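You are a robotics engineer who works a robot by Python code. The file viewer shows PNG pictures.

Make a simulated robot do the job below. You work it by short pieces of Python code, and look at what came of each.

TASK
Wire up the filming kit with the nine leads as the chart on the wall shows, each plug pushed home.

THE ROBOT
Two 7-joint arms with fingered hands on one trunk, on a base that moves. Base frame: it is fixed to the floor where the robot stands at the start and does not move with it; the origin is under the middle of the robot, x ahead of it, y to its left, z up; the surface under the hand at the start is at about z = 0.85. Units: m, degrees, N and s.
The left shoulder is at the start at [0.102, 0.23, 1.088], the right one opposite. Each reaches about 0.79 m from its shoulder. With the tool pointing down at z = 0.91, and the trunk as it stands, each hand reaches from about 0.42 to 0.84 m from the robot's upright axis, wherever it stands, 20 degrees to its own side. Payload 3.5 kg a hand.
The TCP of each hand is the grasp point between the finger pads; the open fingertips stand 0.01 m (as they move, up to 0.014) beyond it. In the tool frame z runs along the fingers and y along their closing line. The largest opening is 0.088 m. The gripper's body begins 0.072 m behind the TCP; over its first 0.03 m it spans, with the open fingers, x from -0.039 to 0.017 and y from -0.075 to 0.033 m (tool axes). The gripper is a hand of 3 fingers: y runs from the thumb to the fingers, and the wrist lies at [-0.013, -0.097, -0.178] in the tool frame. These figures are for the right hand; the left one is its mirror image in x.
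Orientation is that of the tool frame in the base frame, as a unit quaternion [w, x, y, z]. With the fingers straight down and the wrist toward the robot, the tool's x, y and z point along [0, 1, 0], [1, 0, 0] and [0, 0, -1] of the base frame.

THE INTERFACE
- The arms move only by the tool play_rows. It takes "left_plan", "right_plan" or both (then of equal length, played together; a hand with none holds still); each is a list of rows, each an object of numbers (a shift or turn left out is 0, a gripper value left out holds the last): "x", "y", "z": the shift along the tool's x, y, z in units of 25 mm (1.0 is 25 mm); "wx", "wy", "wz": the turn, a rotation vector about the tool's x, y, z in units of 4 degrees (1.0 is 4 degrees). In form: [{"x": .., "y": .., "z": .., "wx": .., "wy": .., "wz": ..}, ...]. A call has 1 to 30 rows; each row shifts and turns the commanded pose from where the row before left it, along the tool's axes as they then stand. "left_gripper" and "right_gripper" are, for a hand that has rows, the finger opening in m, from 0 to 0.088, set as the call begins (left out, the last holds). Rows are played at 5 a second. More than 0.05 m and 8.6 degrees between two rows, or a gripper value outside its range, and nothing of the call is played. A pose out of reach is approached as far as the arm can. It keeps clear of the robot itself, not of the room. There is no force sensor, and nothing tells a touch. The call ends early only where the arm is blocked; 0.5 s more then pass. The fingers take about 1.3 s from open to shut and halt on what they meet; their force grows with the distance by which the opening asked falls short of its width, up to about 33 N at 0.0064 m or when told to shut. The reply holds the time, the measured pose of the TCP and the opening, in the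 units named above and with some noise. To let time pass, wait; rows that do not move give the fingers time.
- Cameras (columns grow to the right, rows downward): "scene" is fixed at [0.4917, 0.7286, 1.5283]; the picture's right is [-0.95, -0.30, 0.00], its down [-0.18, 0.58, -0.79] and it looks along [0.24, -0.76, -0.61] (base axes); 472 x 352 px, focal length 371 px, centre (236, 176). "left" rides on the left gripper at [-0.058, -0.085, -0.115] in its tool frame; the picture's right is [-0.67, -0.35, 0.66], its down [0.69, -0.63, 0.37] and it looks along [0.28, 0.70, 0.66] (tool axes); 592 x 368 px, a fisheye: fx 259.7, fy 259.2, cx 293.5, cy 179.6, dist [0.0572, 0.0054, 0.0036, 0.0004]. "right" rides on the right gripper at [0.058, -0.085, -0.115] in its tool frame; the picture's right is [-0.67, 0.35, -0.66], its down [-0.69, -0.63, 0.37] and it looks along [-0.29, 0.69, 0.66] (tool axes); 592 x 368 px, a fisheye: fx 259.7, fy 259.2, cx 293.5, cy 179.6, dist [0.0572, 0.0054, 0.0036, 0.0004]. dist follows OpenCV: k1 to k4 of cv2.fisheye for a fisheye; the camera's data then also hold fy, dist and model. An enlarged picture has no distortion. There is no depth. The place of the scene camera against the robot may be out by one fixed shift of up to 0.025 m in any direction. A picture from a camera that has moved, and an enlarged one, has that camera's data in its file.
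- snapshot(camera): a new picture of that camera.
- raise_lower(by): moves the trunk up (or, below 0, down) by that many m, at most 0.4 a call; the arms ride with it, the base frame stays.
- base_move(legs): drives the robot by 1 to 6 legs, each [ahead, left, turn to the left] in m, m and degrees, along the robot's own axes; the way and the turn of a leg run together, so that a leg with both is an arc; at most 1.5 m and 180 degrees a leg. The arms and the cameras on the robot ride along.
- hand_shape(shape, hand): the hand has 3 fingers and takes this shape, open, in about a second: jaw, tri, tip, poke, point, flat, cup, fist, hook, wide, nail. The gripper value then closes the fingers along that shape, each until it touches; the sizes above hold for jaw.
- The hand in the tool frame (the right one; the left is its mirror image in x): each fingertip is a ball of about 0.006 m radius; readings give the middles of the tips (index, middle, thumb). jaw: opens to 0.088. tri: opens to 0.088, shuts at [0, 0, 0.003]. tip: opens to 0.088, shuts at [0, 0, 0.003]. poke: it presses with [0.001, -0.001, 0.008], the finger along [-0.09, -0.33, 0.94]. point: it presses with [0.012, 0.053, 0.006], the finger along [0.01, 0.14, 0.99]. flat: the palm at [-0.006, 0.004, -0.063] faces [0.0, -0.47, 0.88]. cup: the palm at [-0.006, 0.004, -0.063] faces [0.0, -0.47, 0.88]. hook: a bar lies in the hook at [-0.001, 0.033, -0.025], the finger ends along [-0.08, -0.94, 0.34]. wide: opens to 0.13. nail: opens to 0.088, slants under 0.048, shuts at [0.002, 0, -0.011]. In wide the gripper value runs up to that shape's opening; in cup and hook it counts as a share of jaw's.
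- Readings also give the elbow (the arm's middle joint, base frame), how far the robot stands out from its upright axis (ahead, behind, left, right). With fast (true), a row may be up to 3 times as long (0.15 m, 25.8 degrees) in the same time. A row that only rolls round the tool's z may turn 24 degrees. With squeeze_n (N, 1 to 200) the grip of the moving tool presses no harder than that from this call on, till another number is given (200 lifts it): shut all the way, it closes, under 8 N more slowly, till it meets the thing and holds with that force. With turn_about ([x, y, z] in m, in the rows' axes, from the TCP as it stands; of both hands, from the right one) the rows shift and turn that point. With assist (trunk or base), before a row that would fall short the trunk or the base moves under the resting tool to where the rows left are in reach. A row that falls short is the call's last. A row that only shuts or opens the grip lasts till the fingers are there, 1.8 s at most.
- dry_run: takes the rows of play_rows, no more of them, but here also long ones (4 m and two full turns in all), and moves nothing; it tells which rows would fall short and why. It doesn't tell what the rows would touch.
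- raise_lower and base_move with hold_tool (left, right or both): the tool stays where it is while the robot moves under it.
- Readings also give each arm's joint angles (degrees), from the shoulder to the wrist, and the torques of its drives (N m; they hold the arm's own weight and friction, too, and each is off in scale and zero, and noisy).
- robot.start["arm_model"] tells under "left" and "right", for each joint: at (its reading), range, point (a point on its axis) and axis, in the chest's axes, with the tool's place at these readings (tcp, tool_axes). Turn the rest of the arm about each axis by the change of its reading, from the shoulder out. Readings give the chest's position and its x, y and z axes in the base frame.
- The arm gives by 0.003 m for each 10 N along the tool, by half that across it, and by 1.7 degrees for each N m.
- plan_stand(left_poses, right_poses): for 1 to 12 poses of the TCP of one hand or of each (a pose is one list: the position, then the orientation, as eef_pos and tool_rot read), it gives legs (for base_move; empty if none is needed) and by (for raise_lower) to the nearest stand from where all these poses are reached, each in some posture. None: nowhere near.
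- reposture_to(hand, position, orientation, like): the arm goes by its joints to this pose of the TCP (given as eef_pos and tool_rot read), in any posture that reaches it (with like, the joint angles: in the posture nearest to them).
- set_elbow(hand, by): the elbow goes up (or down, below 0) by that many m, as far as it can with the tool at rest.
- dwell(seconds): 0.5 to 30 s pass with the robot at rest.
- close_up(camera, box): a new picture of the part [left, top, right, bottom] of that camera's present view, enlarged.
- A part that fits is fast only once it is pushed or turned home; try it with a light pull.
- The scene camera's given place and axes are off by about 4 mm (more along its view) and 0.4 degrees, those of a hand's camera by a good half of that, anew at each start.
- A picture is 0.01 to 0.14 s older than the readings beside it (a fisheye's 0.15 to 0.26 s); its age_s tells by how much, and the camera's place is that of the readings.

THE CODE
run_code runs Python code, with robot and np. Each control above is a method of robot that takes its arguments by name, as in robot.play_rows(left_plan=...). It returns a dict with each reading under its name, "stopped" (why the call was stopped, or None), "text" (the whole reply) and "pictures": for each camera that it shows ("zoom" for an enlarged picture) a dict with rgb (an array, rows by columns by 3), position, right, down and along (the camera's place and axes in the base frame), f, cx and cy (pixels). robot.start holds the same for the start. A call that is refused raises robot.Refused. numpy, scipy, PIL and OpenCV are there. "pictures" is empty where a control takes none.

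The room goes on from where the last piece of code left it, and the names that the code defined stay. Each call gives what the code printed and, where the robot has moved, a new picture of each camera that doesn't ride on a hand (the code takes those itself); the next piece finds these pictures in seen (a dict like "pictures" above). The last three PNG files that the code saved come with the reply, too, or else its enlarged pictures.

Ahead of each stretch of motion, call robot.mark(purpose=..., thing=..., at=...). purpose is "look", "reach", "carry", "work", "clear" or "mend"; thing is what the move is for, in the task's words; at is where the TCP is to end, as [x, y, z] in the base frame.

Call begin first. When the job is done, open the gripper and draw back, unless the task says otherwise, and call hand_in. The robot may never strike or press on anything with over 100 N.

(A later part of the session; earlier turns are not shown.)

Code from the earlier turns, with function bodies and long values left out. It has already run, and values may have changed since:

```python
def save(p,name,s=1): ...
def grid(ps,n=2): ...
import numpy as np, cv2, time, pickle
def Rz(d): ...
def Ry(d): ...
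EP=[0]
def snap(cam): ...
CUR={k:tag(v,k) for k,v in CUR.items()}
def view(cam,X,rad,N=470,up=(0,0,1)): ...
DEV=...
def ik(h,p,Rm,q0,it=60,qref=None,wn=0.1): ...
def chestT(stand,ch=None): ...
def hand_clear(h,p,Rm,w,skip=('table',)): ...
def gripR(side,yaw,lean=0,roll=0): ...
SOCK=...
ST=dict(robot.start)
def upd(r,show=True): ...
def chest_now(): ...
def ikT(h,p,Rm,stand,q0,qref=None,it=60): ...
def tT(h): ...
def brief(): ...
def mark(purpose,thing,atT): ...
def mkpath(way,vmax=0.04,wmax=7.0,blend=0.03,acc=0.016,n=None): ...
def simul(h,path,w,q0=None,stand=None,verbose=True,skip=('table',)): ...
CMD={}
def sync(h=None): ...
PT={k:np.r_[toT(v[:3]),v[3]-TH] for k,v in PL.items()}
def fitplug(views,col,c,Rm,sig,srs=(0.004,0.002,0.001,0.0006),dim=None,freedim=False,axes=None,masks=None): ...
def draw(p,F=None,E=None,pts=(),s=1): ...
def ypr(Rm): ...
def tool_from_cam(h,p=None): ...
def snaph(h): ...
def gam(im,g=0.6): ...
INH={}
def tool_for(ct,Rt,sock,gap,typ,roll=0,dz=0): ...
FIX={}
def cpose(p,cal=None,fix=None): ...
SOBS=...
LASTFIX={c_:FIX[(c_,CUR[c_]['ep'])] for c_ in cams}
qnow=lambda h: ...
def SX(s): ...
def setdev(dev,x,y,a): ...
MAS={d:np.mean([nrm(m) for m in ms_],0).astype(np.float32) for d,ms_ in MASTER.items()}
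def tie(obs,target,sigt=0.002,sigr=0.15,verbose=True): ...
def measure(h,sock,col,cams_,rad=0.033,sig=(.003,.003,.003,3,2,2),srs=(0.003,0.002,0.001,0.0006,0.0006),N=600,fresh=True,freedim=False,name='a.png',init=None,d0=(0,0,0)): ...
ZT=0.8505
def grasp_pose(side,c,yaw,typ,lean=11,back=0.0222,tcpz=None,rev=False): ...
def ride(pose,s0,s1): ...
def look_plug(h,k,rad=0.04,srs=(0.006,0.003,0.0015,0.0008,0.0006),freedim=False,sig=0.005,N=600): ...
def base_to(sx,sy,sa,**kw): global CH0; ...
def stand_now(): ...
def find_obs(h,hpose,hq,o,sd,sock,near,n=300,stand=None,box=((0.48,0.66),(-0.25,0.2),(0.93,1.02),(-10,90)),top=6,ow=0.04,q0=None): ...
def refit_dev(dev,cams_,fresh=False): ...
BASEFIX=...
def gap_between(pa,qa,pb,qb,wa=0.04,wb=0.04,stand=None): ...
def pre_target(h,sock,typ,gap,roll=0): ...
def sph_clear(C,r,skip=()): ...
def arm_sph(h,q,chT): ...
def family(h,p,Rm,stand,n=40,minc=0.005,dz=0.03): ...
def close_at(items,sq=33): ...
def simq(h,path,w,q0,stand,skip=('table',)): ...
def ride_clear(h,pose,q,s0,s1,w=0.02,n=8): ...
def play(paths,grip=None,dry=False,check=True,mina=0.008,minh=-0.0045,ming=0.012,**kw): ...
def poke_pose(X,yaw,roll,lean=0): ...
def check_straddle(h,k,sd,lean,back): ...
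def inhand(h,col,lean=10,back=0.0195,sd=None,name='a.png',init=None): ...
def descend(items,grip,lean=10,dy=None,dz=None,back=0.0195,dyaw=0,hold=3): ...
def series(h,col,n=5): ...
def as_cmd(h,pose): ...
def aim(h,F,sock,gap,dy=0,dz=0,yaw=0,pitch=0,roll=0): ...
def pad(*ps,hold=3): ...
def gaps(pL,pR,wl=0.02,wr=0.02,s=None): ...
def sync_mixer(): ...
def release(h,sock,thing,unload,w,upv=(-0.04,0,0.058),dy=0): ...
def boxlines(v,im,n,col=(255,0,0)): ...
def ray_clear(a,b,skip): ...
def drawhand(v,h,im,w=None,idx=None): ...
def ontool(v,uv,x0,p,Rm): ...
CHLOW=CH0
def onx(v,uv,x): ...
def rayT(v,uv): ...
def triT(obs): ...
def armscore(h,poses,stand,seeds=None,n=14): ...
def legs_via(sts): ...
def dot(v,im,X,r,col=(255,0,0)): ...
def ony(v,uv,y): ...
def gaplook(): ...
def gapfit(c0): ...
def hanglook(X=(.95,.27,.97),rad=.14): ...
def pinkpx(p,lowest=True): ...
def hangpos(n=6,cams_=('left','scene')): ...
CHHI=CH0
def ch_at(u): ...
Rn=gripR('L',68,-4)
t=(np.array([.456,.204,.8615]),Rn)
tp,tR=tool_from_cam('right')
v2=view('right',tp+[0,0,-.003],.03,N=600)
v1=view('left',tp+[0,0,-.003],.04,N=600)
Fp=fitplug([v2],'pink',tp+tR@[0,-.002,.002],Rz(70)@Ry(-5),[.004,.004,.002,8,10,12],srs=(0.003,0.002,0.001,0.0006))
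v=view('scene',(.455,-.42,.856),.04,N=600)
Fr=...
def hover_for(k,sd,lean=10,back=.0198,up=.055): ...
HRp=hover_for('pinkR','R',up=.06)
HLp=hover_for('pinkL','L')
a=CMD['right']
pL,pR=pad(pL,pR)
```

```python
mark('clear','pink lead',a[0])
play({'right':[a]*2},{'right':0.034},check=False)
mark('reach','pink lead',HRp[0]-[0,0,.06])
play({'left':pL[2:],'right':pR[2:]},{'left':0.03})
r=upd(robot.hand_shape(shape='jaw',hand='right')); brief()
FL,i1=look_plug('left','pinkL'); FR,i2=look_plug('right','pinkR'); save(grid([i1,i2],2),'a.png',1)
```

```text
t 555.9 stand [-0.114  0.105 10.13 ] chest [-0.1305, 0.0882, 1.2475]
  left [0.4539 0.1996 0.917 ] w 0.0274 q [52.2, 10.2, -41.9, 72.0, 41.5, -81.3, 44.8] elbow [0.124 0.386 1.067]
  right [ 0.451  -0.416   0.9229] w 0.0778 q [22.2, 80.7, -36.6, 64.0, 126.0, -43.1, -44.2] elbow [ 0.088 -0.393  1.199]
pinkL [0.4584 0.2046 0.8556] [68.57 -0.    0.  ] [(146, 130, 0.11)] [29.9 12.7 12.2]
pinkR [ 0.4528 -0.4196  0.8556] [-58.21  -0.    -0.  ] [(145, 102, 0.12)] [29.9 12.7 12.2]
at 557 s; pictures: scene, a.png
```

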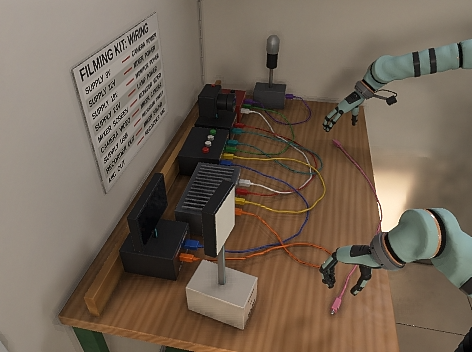

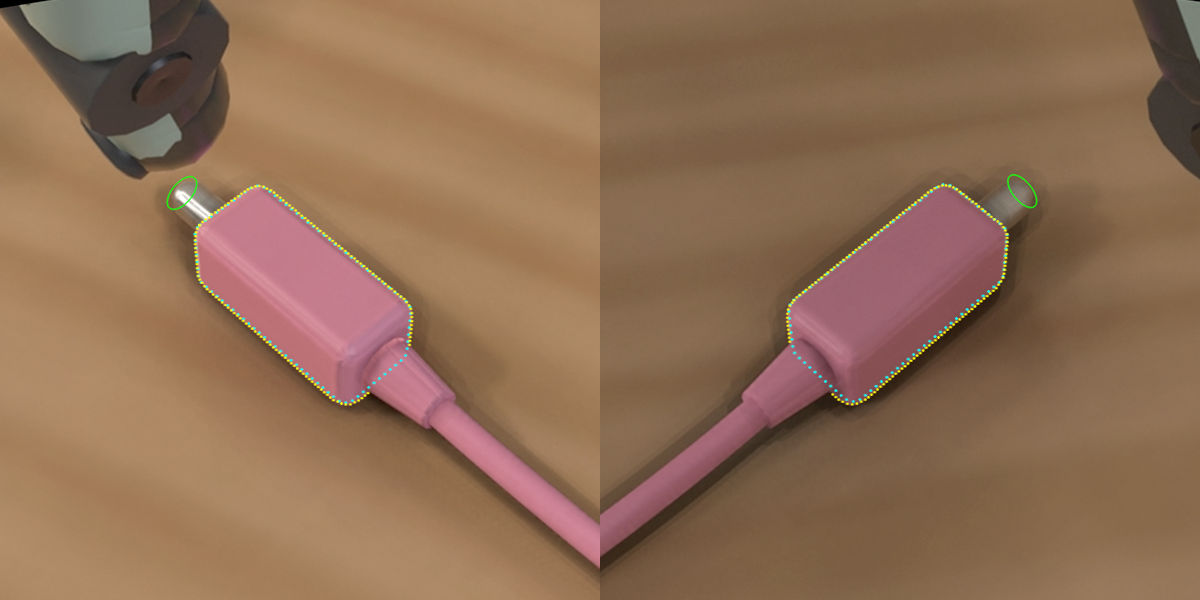

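```python
descend({'left':(FL,'L'),'right':(FR,'R')},{'right':0.027},lean=10,dy={'right':.003},dz={'left':-.0002,'right':-.0002},back=.0198,hold=4)
FL1,i1=check_straddle('left','pinkL','L',10,.0198); FR1,i2=check_straddle('right','pinkR','R',10,.0198); save(grid([i1,i2],2),'a.png',1)
```

```text
left d [ 0.0033 -0.0007 -0.056 ]
right d [ 0.0012  0.002  -0.0613]
DRY ok
{'left': ([0.4573, 0.2003, 0.862], [1.0, -0.6, -1.2]), 'right': ([0.4501, -0.4119, 0.8636], [0.4, 0.1, -3.9])}
pinkL [0.4605 0.2048 0.8556] [67.48  0.    0.  ] [(100, 90, 0.12)] [29.9 12.7 12.2]
[(102, 98, 0.04)] [0.4587 0.2044 0.8575] nominal [ 4.5 -0.6  5.4] in tool [ 3.2 -1.5  5.2] [  0.66  -9.72 179.99] [0.4586 0.2001 0.8621]
tips in plug frame [[-8.1, -22.7, 0.5], [5.7, -22.5, 2.9], [-3.8, 19.6, 2.1]]
pinkR [ 0.4525 -0.4188  0.8556] [-57.82  -0.     0.  ] [(99, 70, 0.11)] [29.9 12.7 12.2]
[(97, 95, 0.04)] [ 0.4496 -0.4186  0.8584] nominal [-4.5 -3.   5.4] in tool [-3.9 -5.3  3.8] [-179.61   -9.72  179.72] [ 0.4517 -0.4119  0.8615]
tips in plug frame [[-9.1, 24.5, -0.9], [4.7, 24.6, 1.5], [-4.0, -13.9, 0.6]]
at 562 s; pictures: scene, a.png
```

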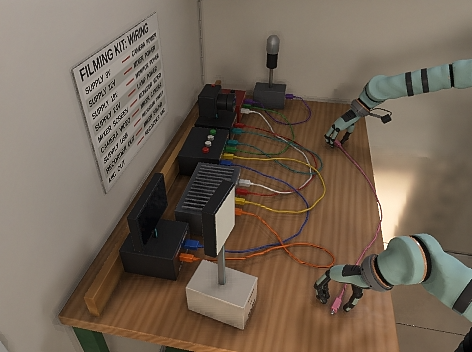

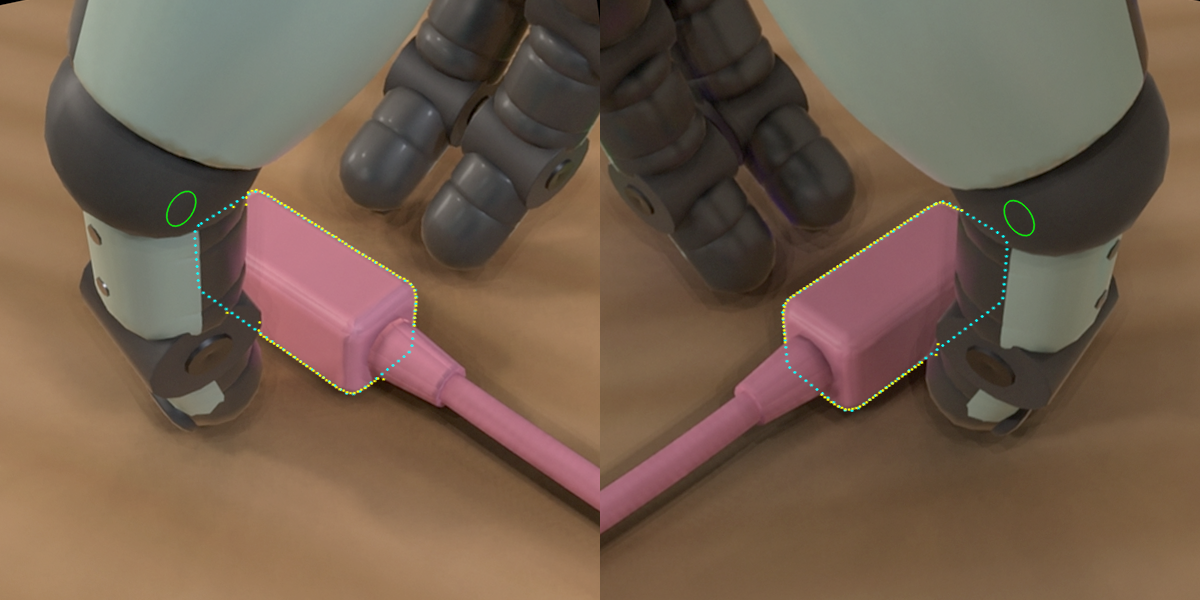

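```python
close_at({'left':(FL1,[-.0013,-.0005,-.0005]),'right':(FR1,[-.0003,-.0016,.0003])},14)
print(ST['left_fingertips'],ST['right_fingertips'])
GL,i1=inhand('left','pink',10,.0198); GR,i2=inhand('right','pink',10,.0198); save(grid([i1,i2],2),'a.png',1)
```

```text
{'left': (0.0063, [0.4593, 0.199, 0.8609]), 'right': (0.0116, [0.449, -0.4133, 0.8615])}
[[-0.0047, 0.0089, 0.0042], [0.0093, 0.0097, 0.0045], [0.0003, -0.011, 0.0023]] [[0.0053, 0.0095, 0.0026], [-0.0094, 0.009, 0.0018], [0.001, -0.0104, 0.0025]]
left [(74, 69, 0.04)] nominal [ 4.5 -0.6  5.4] [  0. -10. 180.] in tool [ 3.7 -1.2  5. ] [   1.69  -10.61 -178.67] w 0.0063
right [(51, 48, 0.04)] nominal [-4.5 -3.   5.4] [180. -10. 180.] in tool [-3.9 -4.8  3.5] [-179.91  -11.    179.54] w 0.0116
at 564 s; pictures: scene, a.png
```

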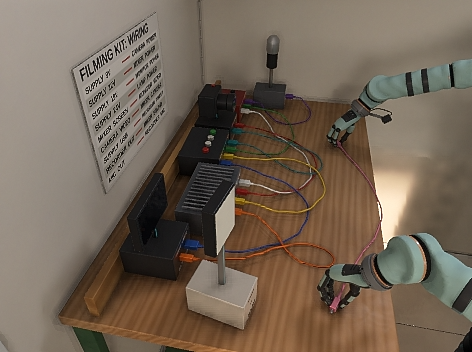

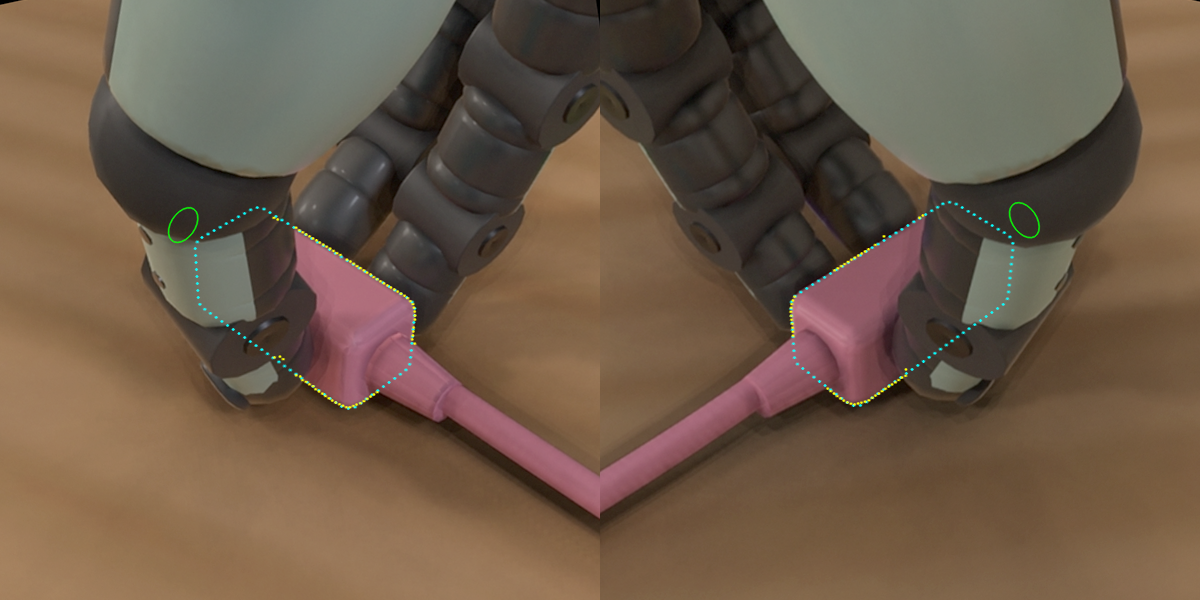

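```python
snaph('left'); snap('scene'); FIX[('left',CUR['left']['ep'])]=BASEFIX['left'].copy(); FIX[('scene',CUR['scene']['ep'])]=BASEFIX['scene'].copy()
print(BASEFIX)
LA=view('left',SX('lamp')-[0,0,.004],.058,N=700); LB=view('scene',(.67,.255,.89),.08,N=700)
ims=[]
for v in (LA,LB):
    im=gam(v['rgb'],.8).copy(); boxlines(v,im,'lampB'); dot(v,im,SX('lamp'),.003); ims.append(im)
save(grid(ims,2),'a.png',1)
```

```text
{'scene': array([-0.0003, -0.0012,  0.0009,  0.    ,  0.    ,  0.    ]), 'left': array([ 0.0014,  0.0012, -0.0012,  0.    ,  0.    ,  0.    ]), 'right': array([ 0.0004,  0.003 , -0.0015,  0.    ,  0.    ,  0.    ])}
at 564 s; pictures: a.png
```

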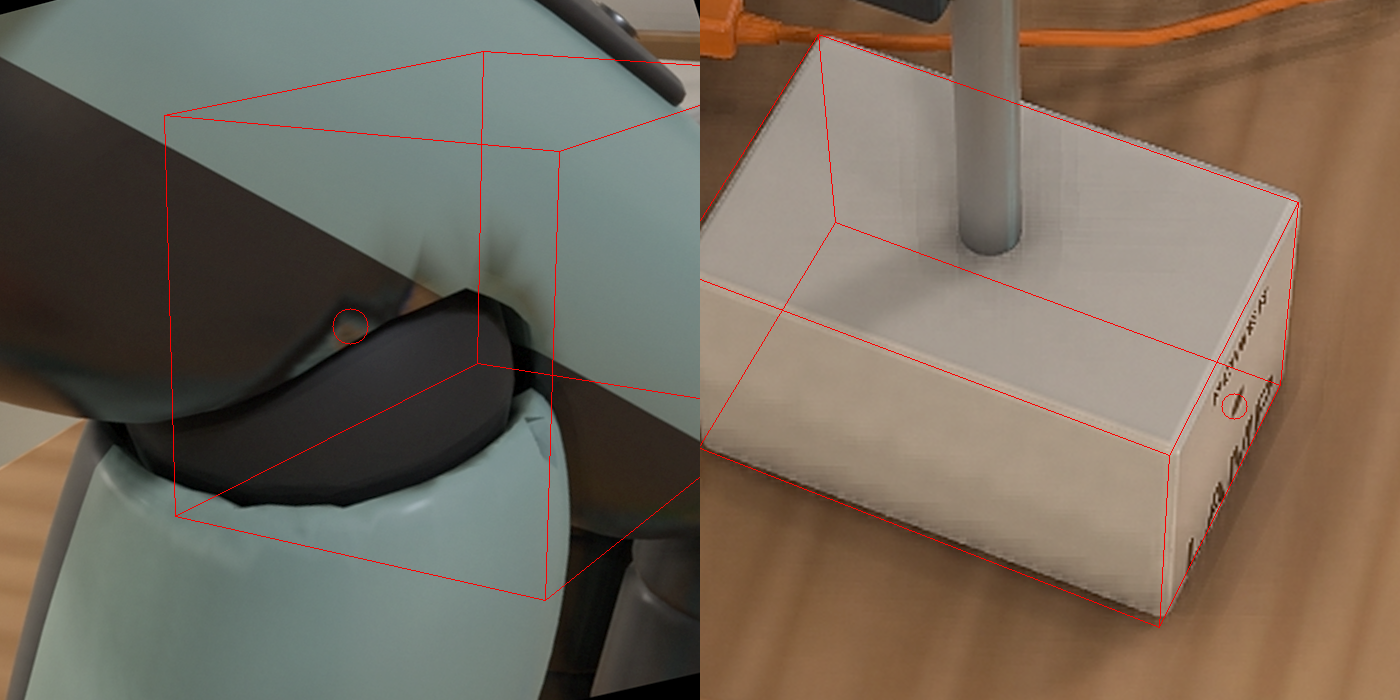

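```python
CH0=ch_at((CHHI[0][2]-1.055)/(CHHI[0][2]-CHLOW[0][2])); print(CH0[0])
SI=(.04,.11,10)
T24=tool_for(*INH['right'],'24V',0.006,'dc',0); TLp=tool_for(*INH['left'],'lamp',0.006,'dc',0); print(T24[0],TLp[0])
family('right',*T24,SI,n=40); print(); family('left',*TLp,SI,n=40)
print(hand_clear('right',*T24,.008),hand_clear('left',*TLp,.008))
for gap in (0.006,-0.009):
    for roll in (0,-6,6): print(gap,roll,hand_clear('right',*tool_for(*INH['right'],'24V',gap,'dc',roll),.008),hand_clear('left',*tool_for(*INH['left'],'lamp',gap,'dc',roll),.008))
q24=ikT('right',*T24,SI,np.radians([80,45,-35,85,115,-95,-10.]))[0]; print(np.degrees(q24).round(0))
o=find_obs('right',T24,q24,'left','L','24V',np.array([.55,.26,.93]),n=400,stand=SI,box=((0.47,0.58),(0.14,0.32),(0.92,1.0),(-15,75)),ow=0.008,q0=np.radians([70,40,-50,90,80,-90,30.]))
CH0=CHHI
```

```text
[0.0512 0.     1.055 ]
[0.6882 0.0533 0.8917] [0.5919 0.2654 0.8933]
   swivel -127 [ 135.    2.  147.   82.  -53.  -96. -106.] elbow [0.42 0.06 1.18] margin 0.0 (0.1034, 'supply')
   swivel -104 [ 125.   -9.  125.   82.  -25. -117.  -91.] elbow [0.42 0.09 1.11] margin 14.0 (0.1034, 'supply')
   swivel  -72 [ 103.  -15.   89.   83.   22. -148.  -56.] elbow [0.42 0.09 1.01] margin 8.0 (0.1034, 'supply')
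   swivel   33 [  66.   34.   -8.   81.  106. -115.  -13.] elbow [ 0.45 -0.17  0.92] margin 49.0 (0.0171, 'table')
   swivel  122 [ 117.   63. -112.   82.  158.  -45.  -57.] elbow [ 0.45 -0.21  1.16] margin 6.0 (0.1034, 'supply')
   swivel  148 [ 134.   52. -144.   82. -159.  -41.  -88.] elbow [ 0.45 -0.16  1.22] margin 3.0 (0.1034, 'supply')
   swivel -126 [135.   1. 145.  82.  70.  97.  16.] elbow [0.42 0.07 1.17] margin 2.0 (0.1033, 'supply')
   swivel  -61 [ 96. -14.  77.  82.  84. 157.   2.] elbow [0.42 0.08 0.98] margin 7.0 (0.0811, 'table')
   swivel   52 [  69.   45.  -24.   81. -129.   99.  102.] elbow [ 0.46 -0.21  0.96] margin 35.0 (0.0544, 'table')
   swivel   99 [ 97.  65. -79.  82. -77.  59. 110.] elbow [ 0.46 -0.24  1.09] margin 62.0 (0.1034, 'supply')
   swivel  121 [ 117.   63. -112.   82.  -46.   46.   99.] elbow [ 0.45 -0.22  1.16] margin 35.0 (0.1033, 'supply')
   swivel  139 [ 130.   57. -134.   82.  -16.   41.   81.] elbow [ 0.45 -0.18  1.2 ] margin 13.0 (0.1034, 'supply')

   swivel -120 [ 138.  -12.  147.   82.  -43. -116. -108.] elbow [0.36 0.22 1.16] margin 0.0 (0.0717, 'lampP')
   swivel    8 [  69.    9.    4.   81.  123. -156.   -3.] elbow [0.36 0.39 0.89] margin 8.0 (0.0135, 'table')
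   swivel   53 [  76.   36.  -33.   82.  125. -105.  -28.] elbow [0.36 0.5  0.96] margin 39.0 (0.0716, 'lampP')
   swivel   83 [ 91.  50. -63.  82. 138. -79. -44.] elbow [0.36 0.54 1.05] margin 26.0 (0.0716, 'lampP')
   swivel  116 [ 115.   53. -102.   82.  164.  -59.  -68.] elbow [0.35 0.52 1.14] margin 0.0 (0.0717, 'lampP')
   swivel  141 [ 131.   45. -130.   82. -164.  -53.  -92.] elbow [0.36 0.47 1.2 ] margin 0.0 (0.0717, 'lampP')
   swivel -118 [137. -13. 144.  82.  60. 119.  -7.] elbow [0.36 0.21 1.15] margin 3.0 (0.0716, 'lampP')
   swivel  -96 [125. -23. 120.  82.  61. 143. -18.] elbow [0.36 0.19 1.09] margin 0.0 (0.0716, 'lampP')
   swivel    5 [ 69.   7.   6.  81. 161. 161.  37.] elbow [0.36 0.38 0.89] margin 3.0 (0.0065, 'table')
   swivel   34 [  71.   25.  -17.   81. -145.  124.   74.] elbow [0.36 0.46 0.92] margin 19.0 (0.0717, 'lampP')
   swivel   62 [  79.   41.  -41.   82. -111.   97.   89.] elbow [0.36 0.52 0.98] margin 53.0 (0.0717, 'lampP')
   swivel  107 [108.  53. -92.  83. -58.  63.  85.] elbow [0.35 0.53 1.12] margin 55.0 (0.0716, 'lampP')
   swivel  130 [ 124.   49. -118.   82.  -28.   54.   70.] elbow [0.36 0.49 1.18] margin 29.0 (0.0717, 'lampP')
   swivel  157 [ 138.   38. -146.   82.    8.   56.   44.] elbow [0.36 0.43 1.23] margin 1.0 (0.0716, 'lampP')
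(0.0151, 'p_19V', 26) (0.0193, 'lampB', 13)
0.006 0 (0.0151, 'p_19V', 26) (0.0193, 'lampB', 13)
0.006 -6 (0.0164, 'p_19V', 25) (0.0193, 'lampB', 13)
0.006 6 (0.0125, 'p_19V', 26) (0.0193, 'lampB', 13)
-0.009 0 (0.0029, 'supply', 12) (0.0043, 'lampB', 13)
-0.009 -6 (0.0029, 'supply', 12) (0.0043, 'lampB', 13)
-0.009 6 (0.0029, 'supply', 12) (0.0043, 'lampB', 13)
[ 72.  49. -31.  81. 114. -92. -20.]
-0.0042 [0.532 0.213 0.962] 68 {'scene': [-0.0108, -0.0064], 'other': [0.0045, 0.0048], 'px': [313.0, 58.0], 'dist': np.float64(0.37), 'graze': 54, 'elev': 29}
-0.0043 [0.57  0.194 0.938] 74 {'scene': [-0.0108, -0.0064], 'other': [0.0056, 0.0054], 'px': [324.0, 48.0], 'dist': np.float64(0.31), 'graze': 55, 'elev': 29}
-0.0043 [0.534 0.191 0.939] 59 {'scene': [-0.0108, -0.0064], 'other': [0.0047, 0.0043], 'px': [278.0, 85.0], 'dist': np.float64(0.36), 'graze': 57, 'elev': 25}
-0.0043 [0.566 0.187 0.921] 73 {'scene': [-0.0108, -0.0064], 'other': [0.0057, 0.005], 'px': [305.0, 48.0], 'dist': np.float64(0.31), 'graze': 58, 'elev': 26}
-0.0045 [0.487 0.211 0.973] 72 {'scene': [-0.0108, -0.0064], 'other': [0.0061, 0.0053], 'px': [307.0, 57.0], 'dist': np.float64(0.41), 'graze': 57, 'elev': 27}
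-0.0045 [0.482 0.233 0.988] 72 {'scene': [-0.0108, -0.0064], 'other': [0.0053, 0.0049], 'px': [319.0, 48.0], 'dist': np.float64(0.42), 'graze': 55, 'elev': 29}
at 564 s; pictures: none, as the robot has not moved
```

```python
s0=stand_now(); print(s0)
OBSP=(np.array([.565,.195,.948]),gripR('L',68,10)); MIDR=(np.array([.64,.035,.945]),Rz(-4)@T24[1])
tL=ride(OBSP,SI,s0); tR=ride(MIDR,SI,s0); print(tL[0],tR[0])
a=CMD['right']; b=CMD['left']
pR=mkpath([a,(a[0]+[0,.012,.05],a[1]),(np.array([.49,-.25,.965]),gripR('R',-38,10)),(np.array([.50,-.08,.965]),gripR('R',-16,10)),tR],vmax=0.032,acc=0.008,blend=.05)
pL=mkpath([b,(b[0]+[-.004,-.004,.04],b[1]),tL],vmax=0.02,acc=0.006,blend=.04)
pL,pR=pad(pL,pR); qR=simul('right',pR,.008); qL=simul('left',pL,.008); print(gaps(pL,pR)); play({'left':pL,'right':pR},dry=True)
u1=(CHHI[0][2]-1.055)/(CHHI[0][2]-CHLOW[0][2])
for h,t,q in (('left',tL,qL),('right',tR,qR)):
    for u in np.linspace(0,u1,6):
        c=chestT(s0,ch_at(u)); q,e=ik(h,c[1].T@(t[0]-c[0]),c[1].T@t[1],q,it=40); C,r,P=arm_sph(h,q,c)
    print(h,np.degrees(q).round(0),round(e,4),sph_clear(C,r)[:2],P[3].round(2))
    CH0=ch_at(u1); print(ride_clear(h,t,q,s0,SI,.008)); CH0=CHHI
```

```text
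(np.float64(-0.11536598981554268), np.float64(0.10695951754696777), 10.129999999999999)
[0.4094 0.1932 0.948 ] [0.4848 0.0333 0.945 ]
right 23 rows; hand (0.1839, 'p_USB', 12, 13) arm (0.141, 'table', 15, 0) ikerr 0.0002 margin (39, 5, 0) q [ 57.  46. -52.  73. 109. -63. -37.] elbow [ 0.23  -0.238  1.147]
left 23 rows; hand (0.1252, 'lampB', 15, 0) arm (0.1393, 'table', 15, 0) ikerr 0.0001 margin (31, 2, 0) q [ 48.  13. -40.  88.  47. -94.  48.] elbow [0.109 0.4   1.05 ]
[0.374, 0.374, 0.374, 0.374, 0.374, 0.374, 0.374, 0.374, 0.362, 0.332, 0.302, 0.271, 0.241, 0.211, 0.181, 0.151, 0.124, 0.105, 0.093, 0.088, 0.088, 0.088, 0.088]
DRY ok
left [  72.    5.  -19.  106.   85. -158.   82.] 0.0 (0.0933, 'table') [0.21 0.35 0.9 ]
((0.0485, 'lampB', 12), (-0.0028, 'table', 6))
right [ 80.  68. -46.  98. 122. -79. -11.] 0.0001 (0.1586, 'table') [ 0.28 -0.28  1.05]
((0.0627, 'p_19V', 24), (0.1482, 'table', 6))
at 564 s; pictures: scene
```

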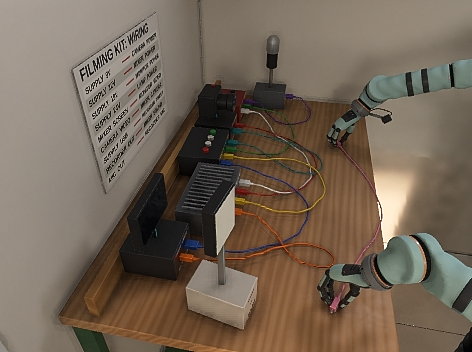

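```python
SI=(.05,.11,10); tL=ride(OBSP,SI,s0); tR=ride(MIDR,SI,s0)
Ql=Rz(-11); LC=np.array([.686,.249,.921])
for zc in (1.15,1.12):
    u1=(CHHI[0][2]-zc)/(CHHI[0][2]-CHLOW[0][2]); qq={}
    for h,t,q in (('left',tL,qL),('right',tR,qR)):
        for u in np.linspace(0,u1,6):
            c=chestT(s0,ch_at(u)); q,e=ik(h,c[1].T@(t[0]-c[0]),c[1].T@t[1],q,it=40)
        qq[h]=q
    CH0=ch_at(u1)
    for h,t,way in (('left',tL,[OBSP,(np.array([.55,.26,.92]),TLp[1]),TLp]),('right',tR,[MIDR,T24])):
        print(zc,h,np.degrees(qq[h]).round(0),ride_clear(h,t,qq[h],s0,SI,.008)); r=simq(h,mkpath(way),.008,qq[h],SI); print('    ',np.degrees(r[0]).round(0),r[1:3],round(r[3],4),round(r[4]),r[5].round(2))
    q_=r[0]
    for X_,yw,ro in [((0.0,-.022),180,-15),((-.025,-.02),170,-15),((.025,-.02),180,-20),((-.025,-.02),150,-10)]:
        pp=poke_pose(LC+Ql@[*X_,0],yw,ro); r=simq('right',mkpath([T24,(np.array([.66,.1,.99]),T24[1]),pp]),.0,q_,SI); print('   steady',X_,yw,ro,np.degrees(r[0]).round(0),r[2],round(r[3],4),round(r[4]),hand_clear('right',*pp,0,('table','lampB')),gap_between(tool_for(*INH['left'],'lamp',-.009,'dc',0),ikT('left',*TLp,SI,qq['left'])[0],pp,r[0],.008,.0,SI))
    CH0=CHHI
```

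```text
1.15 left [  56.   10.  -31.  103.   61. -123.   60.] ((0.0485, 'lampB', 12), (0.0729, 'table', 6))
     [  59.   20.  -19.   71.  109. -112.  -39.] ((0.0193, 'lampB', 13, 14), (0.0716, 'lampP', 15, 14)) 0.0001 34 [0.32 0.44 0.99]
1.15 right [ 66.  60. -49.  92. 112. -69. -21.] ((0.0627, 'p_19V', 24), (0.1752, 'supply', 15))
     [ 67.  47. -50.  71. 114. -71. -38.] ((0.0151, 'p_19V', 26, 4), (0.1033, 'supply', 15, 4)) 0.0002 50 [ 0.44 -0.22  1.07]
   steady (0.0, -0.022) 180 -15 [ 79.  23. -47.  44. 124. -72. -40.] (0.07, 'lampP', 15, 8) 0.0001 40 (-0.008, 'lampS', 14) 0.048
   steady (-0.025, -0.02) 170 -15 [ 74.  30. -51.  66. 109. -58. -20.] (0.0693, 'lampP', 15, 8) 0.0001 48 (-0.0019, 'lampS', 15) 0.026
   steady (0.025, -0.02) 180 -20 [ 82.  18. -41.  25. 131. -77. -54.] (0.0825, 'monS', 15, 8) 0.0002 23 (-0.0039, 'lampS', 3) 0.073
   steady (-0.025, -0.02) 150 -10 [ 77.  34. -60.  77.  83. -53.  22.] (0.0612, 'lampP', 15, 9) 0.0002 49 (-0.0088, 'lampS', 15) 0.027
1.12 left [  60.    9.  -27.  105.   67. -133.   65.] ((0.0485, 'lampB', 12), (0.0441, 'table', 6))
     [  61.   18.  -13.   76.  110. -123.  -30.] ((0.0193, 'lampB', 13, 14), (0.0454, 'table', 6, 0)) 0.0001 32 [0.33 0.44 0.95]
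1.12 right [ 70.  63. -48.  96. 115. -72. -17.] ((0.0627, 'p_19V', 24), (0.1752, 'supply', 15))
     [ 70.  51. -49.  76. 116. -73. -33.] ((0.0151, 'p_19V', 26, 4), (0.1033, 'supply', 15, 4)) 0.0002 48 [ 0.44 -0.23  1.05]
   steady (0.0, -0.022) 180 -15 [ 81.  28. -47.  52. 124. -72. -34.] (0.07, 'lampP', 15, 8) 0.0001 40 (-0.008, 'lampS', 14) 0.048
   steady (-0.025, -0.02) 170 -15 [ 77.  34. -51.  71. 108. -59. -14.] (0.0693, 'lampP', 15, 8) 0.0001 46 (-0.0019, 'lampS', 15) 0.026
   steady (0.025, -0.02) 180 -20 [ 82.  24. -42.  40. 129. -75. -44.] (0.0823, 'monS', 15, 8) 0.0001 35 (-0.0039, 'lampS', 3) 0.073
   steady (-0.025, -0.02) 150 -10 [ 82.  37. -60.  81.  84. -57.  26.] (0.0612, 'lampP', 15, 9) 0.0002 46 (-0.0088, 'lampS', 15) 0.027
at 564 s; pictures: none, as the robot has not moved
```

```python
a=CMD['right']; b=CMD['left']
pR=mkpath([a,(a[0]+[0,.012,.05],a[1]),(np.array([.485,-.25,.965]),gripR('R',-38,10)),(np.array([.49,-.08,.965]),gripR('R',-16,10)),tR],vmax=0.032,acc=0.008,blend=.05)
pL=mkpath([b,(b[0]+[-.004,-.004,.04],b[1]),tL],vmax=0.02,acc=0.006,blend=.04); pL,pR=pad(pL,pR)
mark('carry','pink lead, plug to SUPPLY 24V',T24[0])
play({'left':pL,'right':pR},{'left':0.0,'right':0.0},squeeze_n=13)
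r=upd(robot.raise_lower(by=-0.095,hold_tool='both')); print(r.get('stopped')); CH0=chest_now(); sync(); brief(); print(CH0[0])
for h in ('left','right'): print(h,ride_clear(h,CMD[h],qnow(h),stand_now(),SI,.008))
```

```text
None
t 570.5 stand [-0.11   0.107 10.13 ] chest [-0.105, 0.099, 1.1502]
  left [0.399  0.1945 0.9486] w 0.0055 q [55.8, 12.4, -31.6, 104.3, 62.6, -122.9, 61.7] elbow [0.15  0.4   0.965]
  right [0.4761 0.0341 0.9472] w 0.0082 q [66.7, 60.5, -51.6, 93.3, 112.4, -67.7, -20.3] elbow [ 0.252 -0.276  1.109]
[ 0.0158 -0.0009  1.1502]
left ((0.0529, 'lampB', 12), (0.0819, 'table', 6))
right ((0.0669, 'p_19V', 12), (0.183, 'supply', 15))
at 570 s; pictures: scene
```

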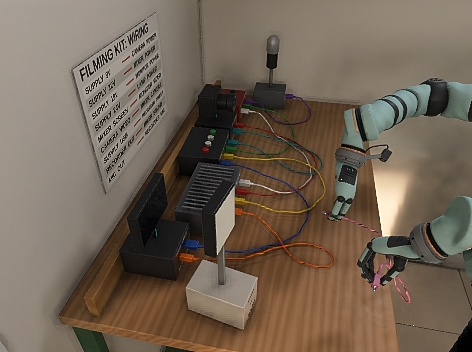

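```python
snap('scene'); snaph('right'); snaph('left')
for c_ in ('left','right','scene'): FIX[(c_,CUR[c_]['ep'])]=BASEFIX[c_].copy()
v=view('scene',(.37,.11,.88),.15,N=700); LA=view('right',SX('lamp')-[0,0,.004],.058,N=700); im=gam(LA['rgb'],.8).copy(); boxlines(LA,im,'lampB'); dot(LA,im,SX('lamp'),.003)
save(grid([gam(v['rgb'],.7),im],2),'a.png',1)
```

```text
at 570 s; pictures: a.png
```

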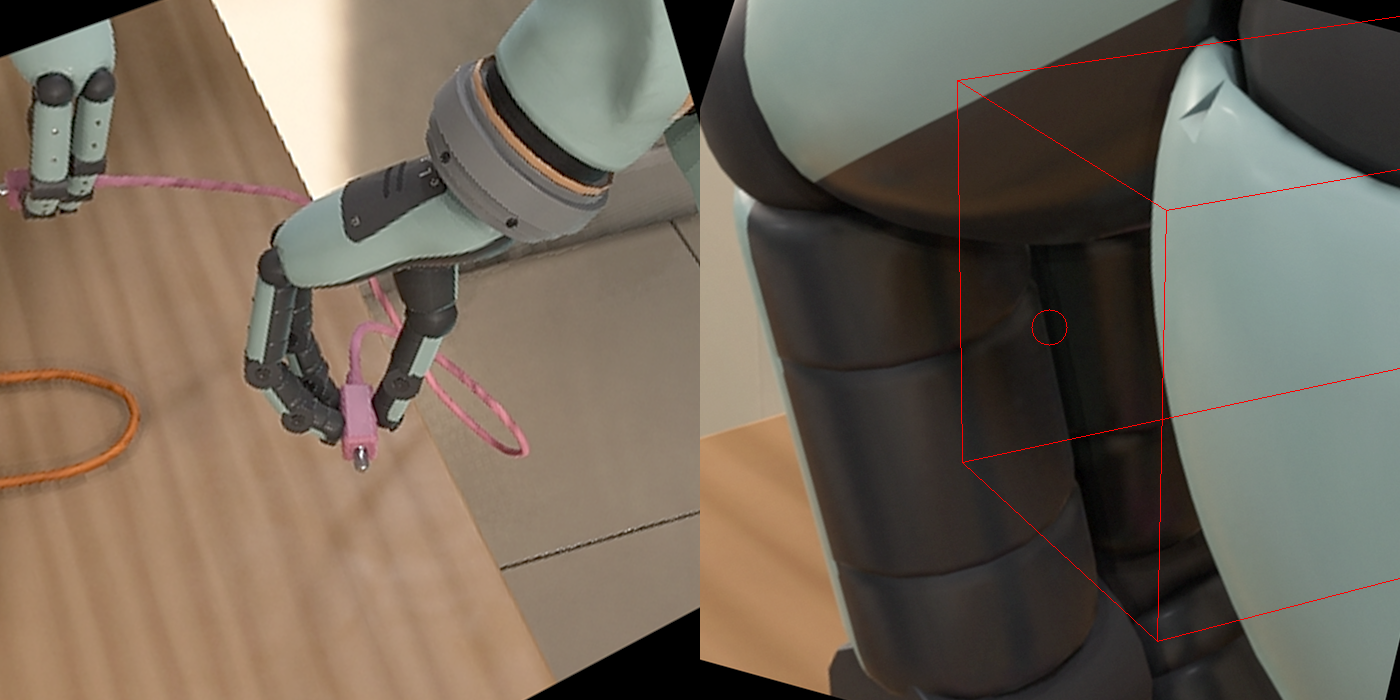

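```python
base_to(*SI); brief()
for c_ in ('left','right','scene'): LASTFIX[c_]=BASEFIX[c_].copy()
GR,i2=inhand('right','pink',init=INH['right']); GL,i1=inhand('left','pink',init=INH['left'])
refit_dev('supply',['left','right','scene'],fresh=True)
save(grid([i1,i2],2),'a.png',.8)
```

```text
stand [ 0.054  0.11  10.03 ] stopped None
t 572.4 stand [ 0.054  0.11  10.03 ] chest [0.0579, 0.1181, 1.1505]
  left [0.5602 0.1993 0.948 ] w 0.0055 q [55.8, 12.4, -31.6, 104.1, 62.5, -122.8, 61.6] elbow [0.311 0.405 0.965]
  right [0.6374 0.0363 0.9447] w 0.0089 q [66.6, 60.4, -51.6, 93.1, 112.3, -67.6, -20.7] elbow [ 0.412 -0.273  1.108]
right [(66, 64, 0.04)] nominal [-3.9 -4.8  3.5] [-179.91  -11.    179.54] in tool [-4.6 -3.8  4.5] [-179.19  -12.51  179.86] w 0.0089
left [(68, 64, 0.04)] nominal [ 3.7 -1.2  5. ] [   1.69  -10.61 -178.67] in tool [ 3.6 -0.2  5.7] [ -0.22 -12.97 179.22] w 0.0055
  NOT TIED left
  tie left ['24V'] 18 patches [-0.   2.3 -2. ] [ 0.15 -0.1   0.21] rms 0.84
  tie right ['24V'] 21 patches [ 2.3  5.  -2.6] [ 0.01 -0.02  0.1 ] rms 0.2
  tie scene [] 1 patches [ 0.1 -0.7  0.9] [-0.03 -0.   -0.  ] rms 0.02
  NOT TIED scene
supply shift mm [ 0.4 -1. ] turn -0.37 +- 0.17 rms 0.67
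at 573 s; pictures: scene, a.png
```

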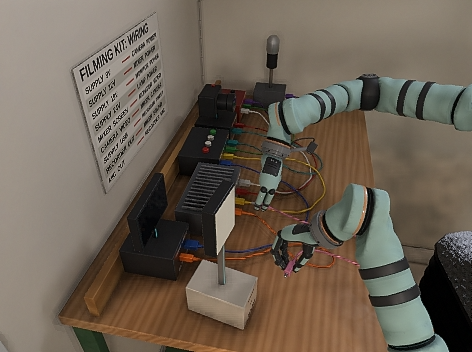

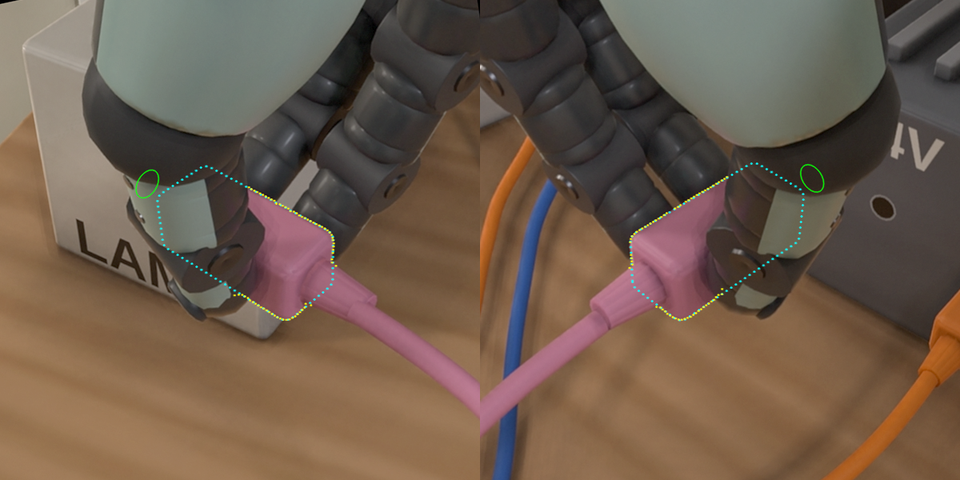

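```python
setdev('supply',0.7228,0.04854,-0.124)
LASTFIX['right']=np.array([.0015,.004,-.002,0,0,0])
t=pre_target('right','24V','dc',.007,0); a=CMD['right']
pR=mkpath([a,(t[0]+[-.02,-.002,.008],t[1]),t],vmax=0.018,acc=0.006,blend=.02)+[t]*4; simul('right',pR,.008); print(min(gaps([CMD['left']]*len(pR),pR)))
mark('carry','pink lead, plug to SUPPLY 24V',t[0])
play({'right':pR})
F=measure('right','24V','pink',['right','left','scene'])
```

```text
right 11 rows; hand (0.0125, 'p_19V', 25, 6) arm (0.1061, 'supply', 15, 6) ikerr 0.0001 margin (50, 5, 5) q [ 66.  48. -52.  73. 114. -69. -39.] elbow [ 0.435 -0.223  1.073]
0.092
  tie right [] 13 patches [ 1.8  5.2 -2.7] [ 0.06 -0.02  0.03] rms 0.22
  tie left [] 8 patches [ 2.   2.2 -2.1] [ 0.08 -0.01  0.1 ] rms 0.21
  NOT TIED scene
  sigma tip mm [0.13 0.14 0.15] deg [0.9 0.3 0.3] fix {'left': [3.2, 1.6, -2.8], 'right': [1.9, 5.2, -2.8], 'scene': [-0.2, -2.0, 2.2]}
tip-socket mm [-5.54  2.64  2.27] ypr [-0.2  -3.89 -2.38] [(72, 68, 0.06), (73, 63, 0.05), (2, 1, 0.28)] D [29.9 12.7 12.2] in tool [-5.1 -4.1  3.7] [-178.69   -8.58  177.23]
at 575 s; pictures: scene, a.png
```

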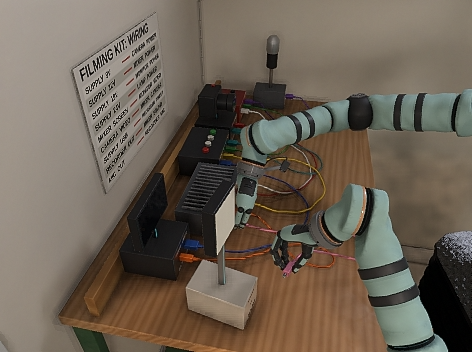

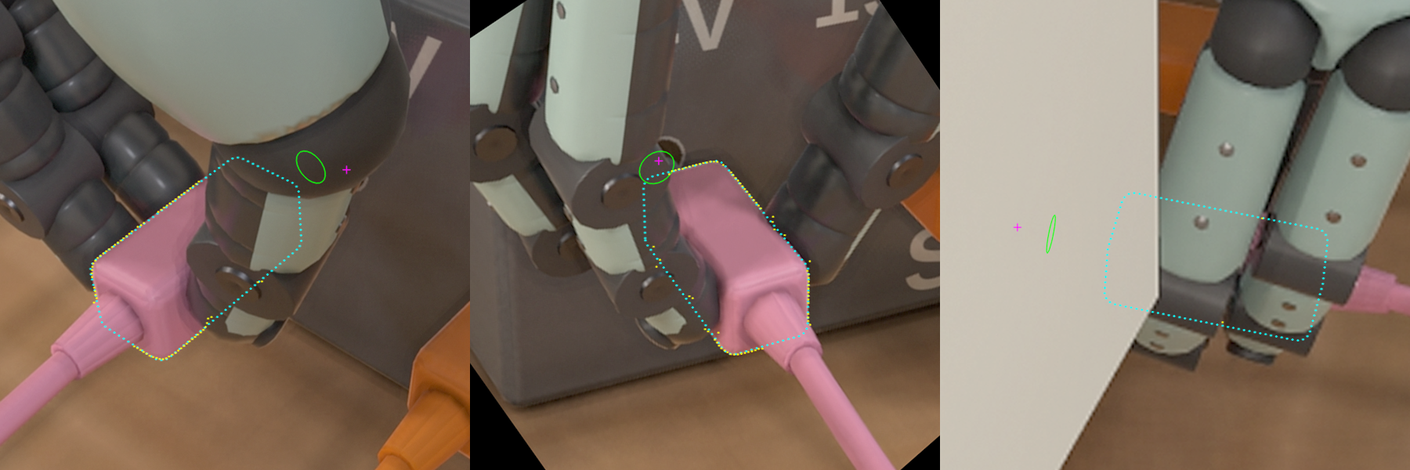

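```python
def onface(p,uv,sock):
    t,d=rayT(p,uv); n=Rz(SOCK[sock][2])[:,0]; X=t+d*((SX(sock)-t)@n)/(d@n); return (Rz(SOCK[sock][2]).T@(X-SX(sock))*1000).round(2)
keep=[o for o in SOBS if o[0]['ep']>=EP[0]-2]
keys=sorted({(o[0]['cam'],o[0]['ep']) for o in keep}); print(keys)
for k in keys:
    ob=[o for o in keep if (o[0]['cam'],o[0]['ep'])==k]; pat=[o for o in ob if not isinstance(o[1],str)]; hs=[o for o in ob if isinstance(o[1],str)]
    if len(pat)>3 and hs:
        old=FIX[k].copy(); tie(pat,'24V'); print(k,[(o[1],onface(o[0],o[2],o[1])) for o in hs]); FIX[k]=old
vL=F['V']['left']; print('now',onface(vL,((670-470)*600/470,153*600/470),'24V'))
save(cv2.cvtColor(np.clip(MAS['supply']*1.5,0,255).astype(np.uint8),cv2.COLOR_GRAY2RGB),'a.png',1.2)
```

```text
[('left', 256), ('left', 257), ('right', 256), ('right', 257), ('scene', 256)]
  tie left [] 18 patches [ 0.2  2.2 -2.1] [ 0.13 -0.09  0.21] rms 0.84
('left', 256) [('24V', array([-0.  , -0.14,  0.03]))]
  tie right [] 21 patches [ 2.3  4.9 -2.6] [ 0.01 -0.03  0.1 ] rms 0.2
('right', 256) [('24V', array([-0.  ,  0.02,  0.01]))]
now [ 0.   -1.91  0.85]
at 575 s; pictures: a.png
```

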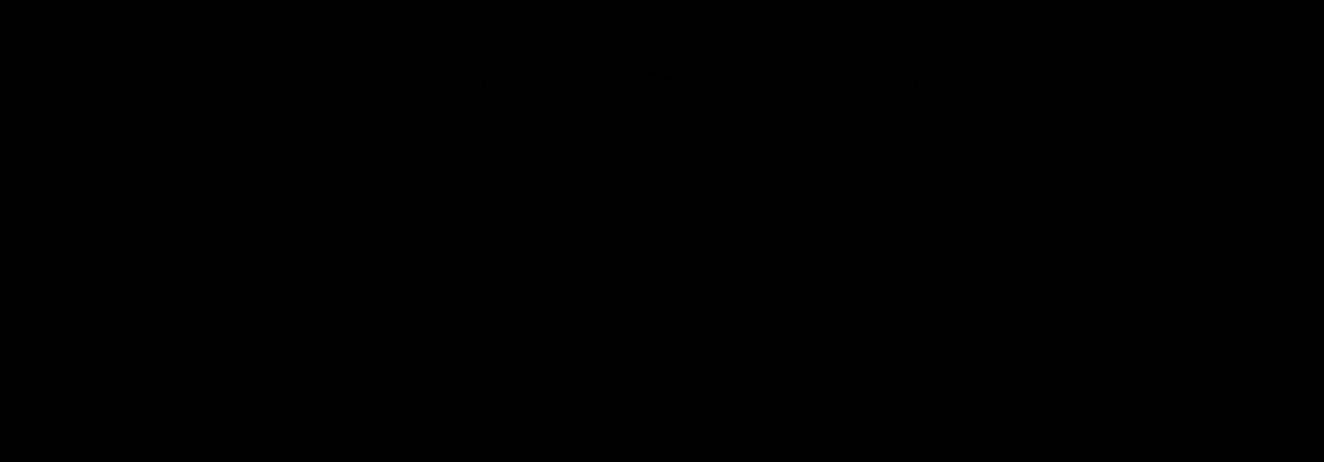

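```python
k=('left',256); ob=[o for o in keep if (o[0]['cam'],o[0]['ep'])==k]
for p,s,uv in ob:
    X=SX(s); t_,d=rayT(p,uv); n=Rz(SOCK['24V'][2])[:,0]; Xo=t_+d*((SX('24V')-t_)@n)/(d@n); print(((X-SX('24V'))*1000).round(0)[1:],((Xo-X)*1000).round(2)[1:],end=' | ')
print(); k=('left',257); ob=[o for o in keep if (o[0]['cam'],o[0]['ep'])==k]
for p,s,uv in ob:
    X=SX(s); t_,d=rayT(p,uv); Xo=t_+d*((SX('24V')-t_)@n)/(d@n); print(((X-SX('24V'))*1000).round(0)[1:],((Xo-X)*1000).round(2)[1:],end=' | ')
w=view('left',SX('24V')-[0,0.02,0.004],0.07,N=700); im=gam(w['rgb'],.55).copy()
for s in DEV['supply']: dot(w,im,SX(s),.003)
boxlines(w,im,'supply')
w2=view('left',SX('24V'),0.012,N=700); im2=gam(w2['rgb'],.5).copy(); dot(w2,im2,SX('24V'),.003)
save(grid([im,im2],2),'a.png',1)
```

```text
[14. 22.] [-0.69  0.25] | [10. 22.] [-0.7   0.23] | [ 7. 22.] [-0.73  0.22] | [ 4. 22.] [-0.77  0.18] | [ 1. 22.] [-0.8   0.17] | [-2. 22.] [-0.83  0.21] | [-6. 22.] [-0.85  0.16] | [-9. 22.] [-0.88  0.16] | [-12.  22.] [-0.88  0.18] | [-15.  22.] [-0.63 -0.2 ] | [7. 0.] [-1.17  0.36] | [4. 0.] [-1.07  0.27] | [1. 0.] [-1.14  0.31] | [-2.  0.] [-1.17  0.3 ] | [-6.  0.] [-1.16  0.29] | [-41. -30.] [-1.14 -0.23] | [-44. -30.] [-0.98 -0.23] | [-47. -30.] [-0.94 -0.24] | [0. 0.] [-1.12  0.28] | 
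[-9. 22.] [-0.02 -0.01] | [-12.  22.] [0.01 0.01] | [-15.  22.] [0.06 0.01] | [-25.  22.] [-0.02  0.  ] | [-28.  22.] [0.04 0.01] | [-31.  22.] [0.03 0.03] | [-41. -30.] [-0.12  0.1 ] | [-44. -30.] [0.06 0.08] |
at 575 s; pictures: a.png
```

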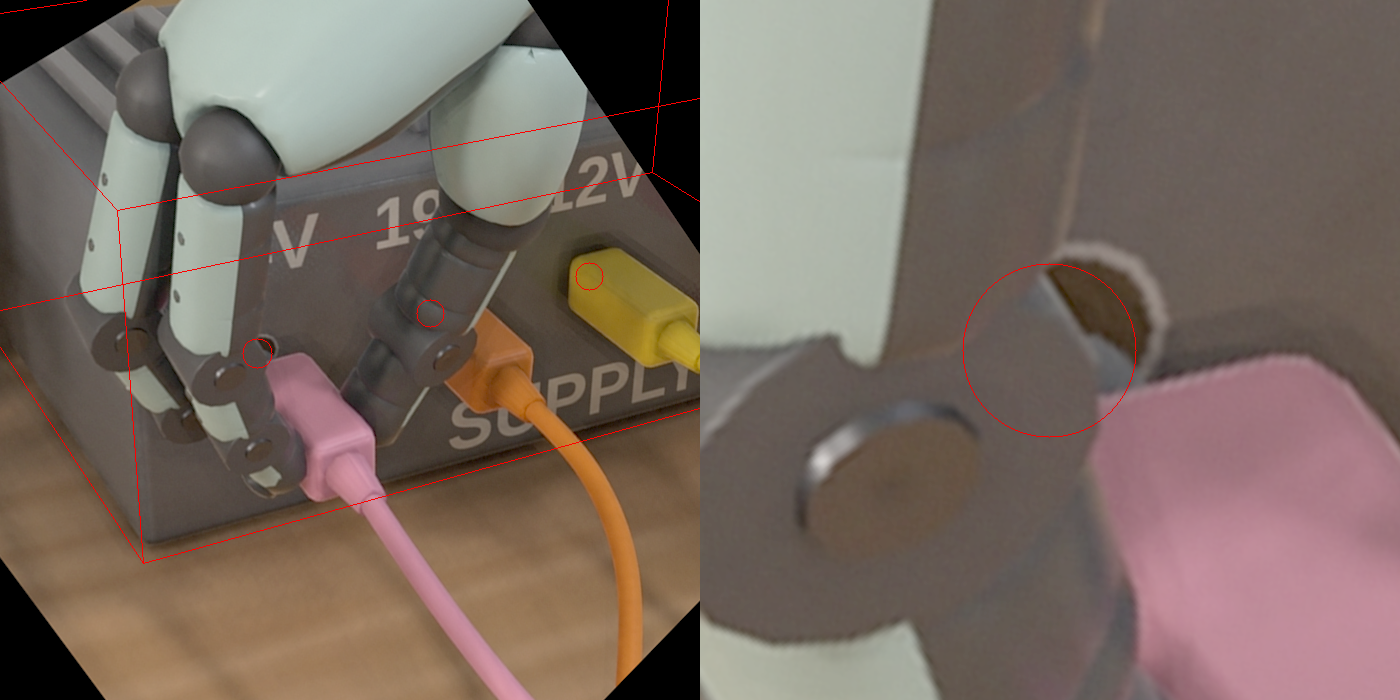

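```python
F=measure('right','24V','pink',['right','left'])
vL=F['V']['left']; w2=view('left',SX('24V'),0.012,N=700); im2=gam(w2['rgb'],.5).copy(); dot(w2,im2,SX('24V'),.003); save(im2,'b.png',.7)
print(tT('left')[0],cpose(vL)[0],cpose(w2)[0])
```

```text
tie right [] 15 patches [ 1.8  5.1 -2.8] [ 0.06 -0.02  0.04] rms 0.19
  tie left [] 8 patches [ 2.   2.2 -2. ] [ 0.09 -0.01  0.1 ] rms 0.34
  sigma tip mm [0.12 0.15 0.15] deg [0.9 0.3 0.3] fix {'left': [3.0, 1.6, -2.6], 'right': [1.9, 5.2, -2.9]}
tip-socket mm [-5.48  2.55  2.26] ypr [-0.31 -4.22 -2.34] [(75, 69, 0.06), (76, 69, 0.08)] D [29.9 12.7 12.2] in tool [-5.1 -4.   3.7] [-178.59   -8.25  177.26]
[0.5601 0.1984 0.9499] [0.4528 0.1621 1.0507] [0.4528 0.1621 1.0507]
at 575 s; pictures: a.png, b.png
```

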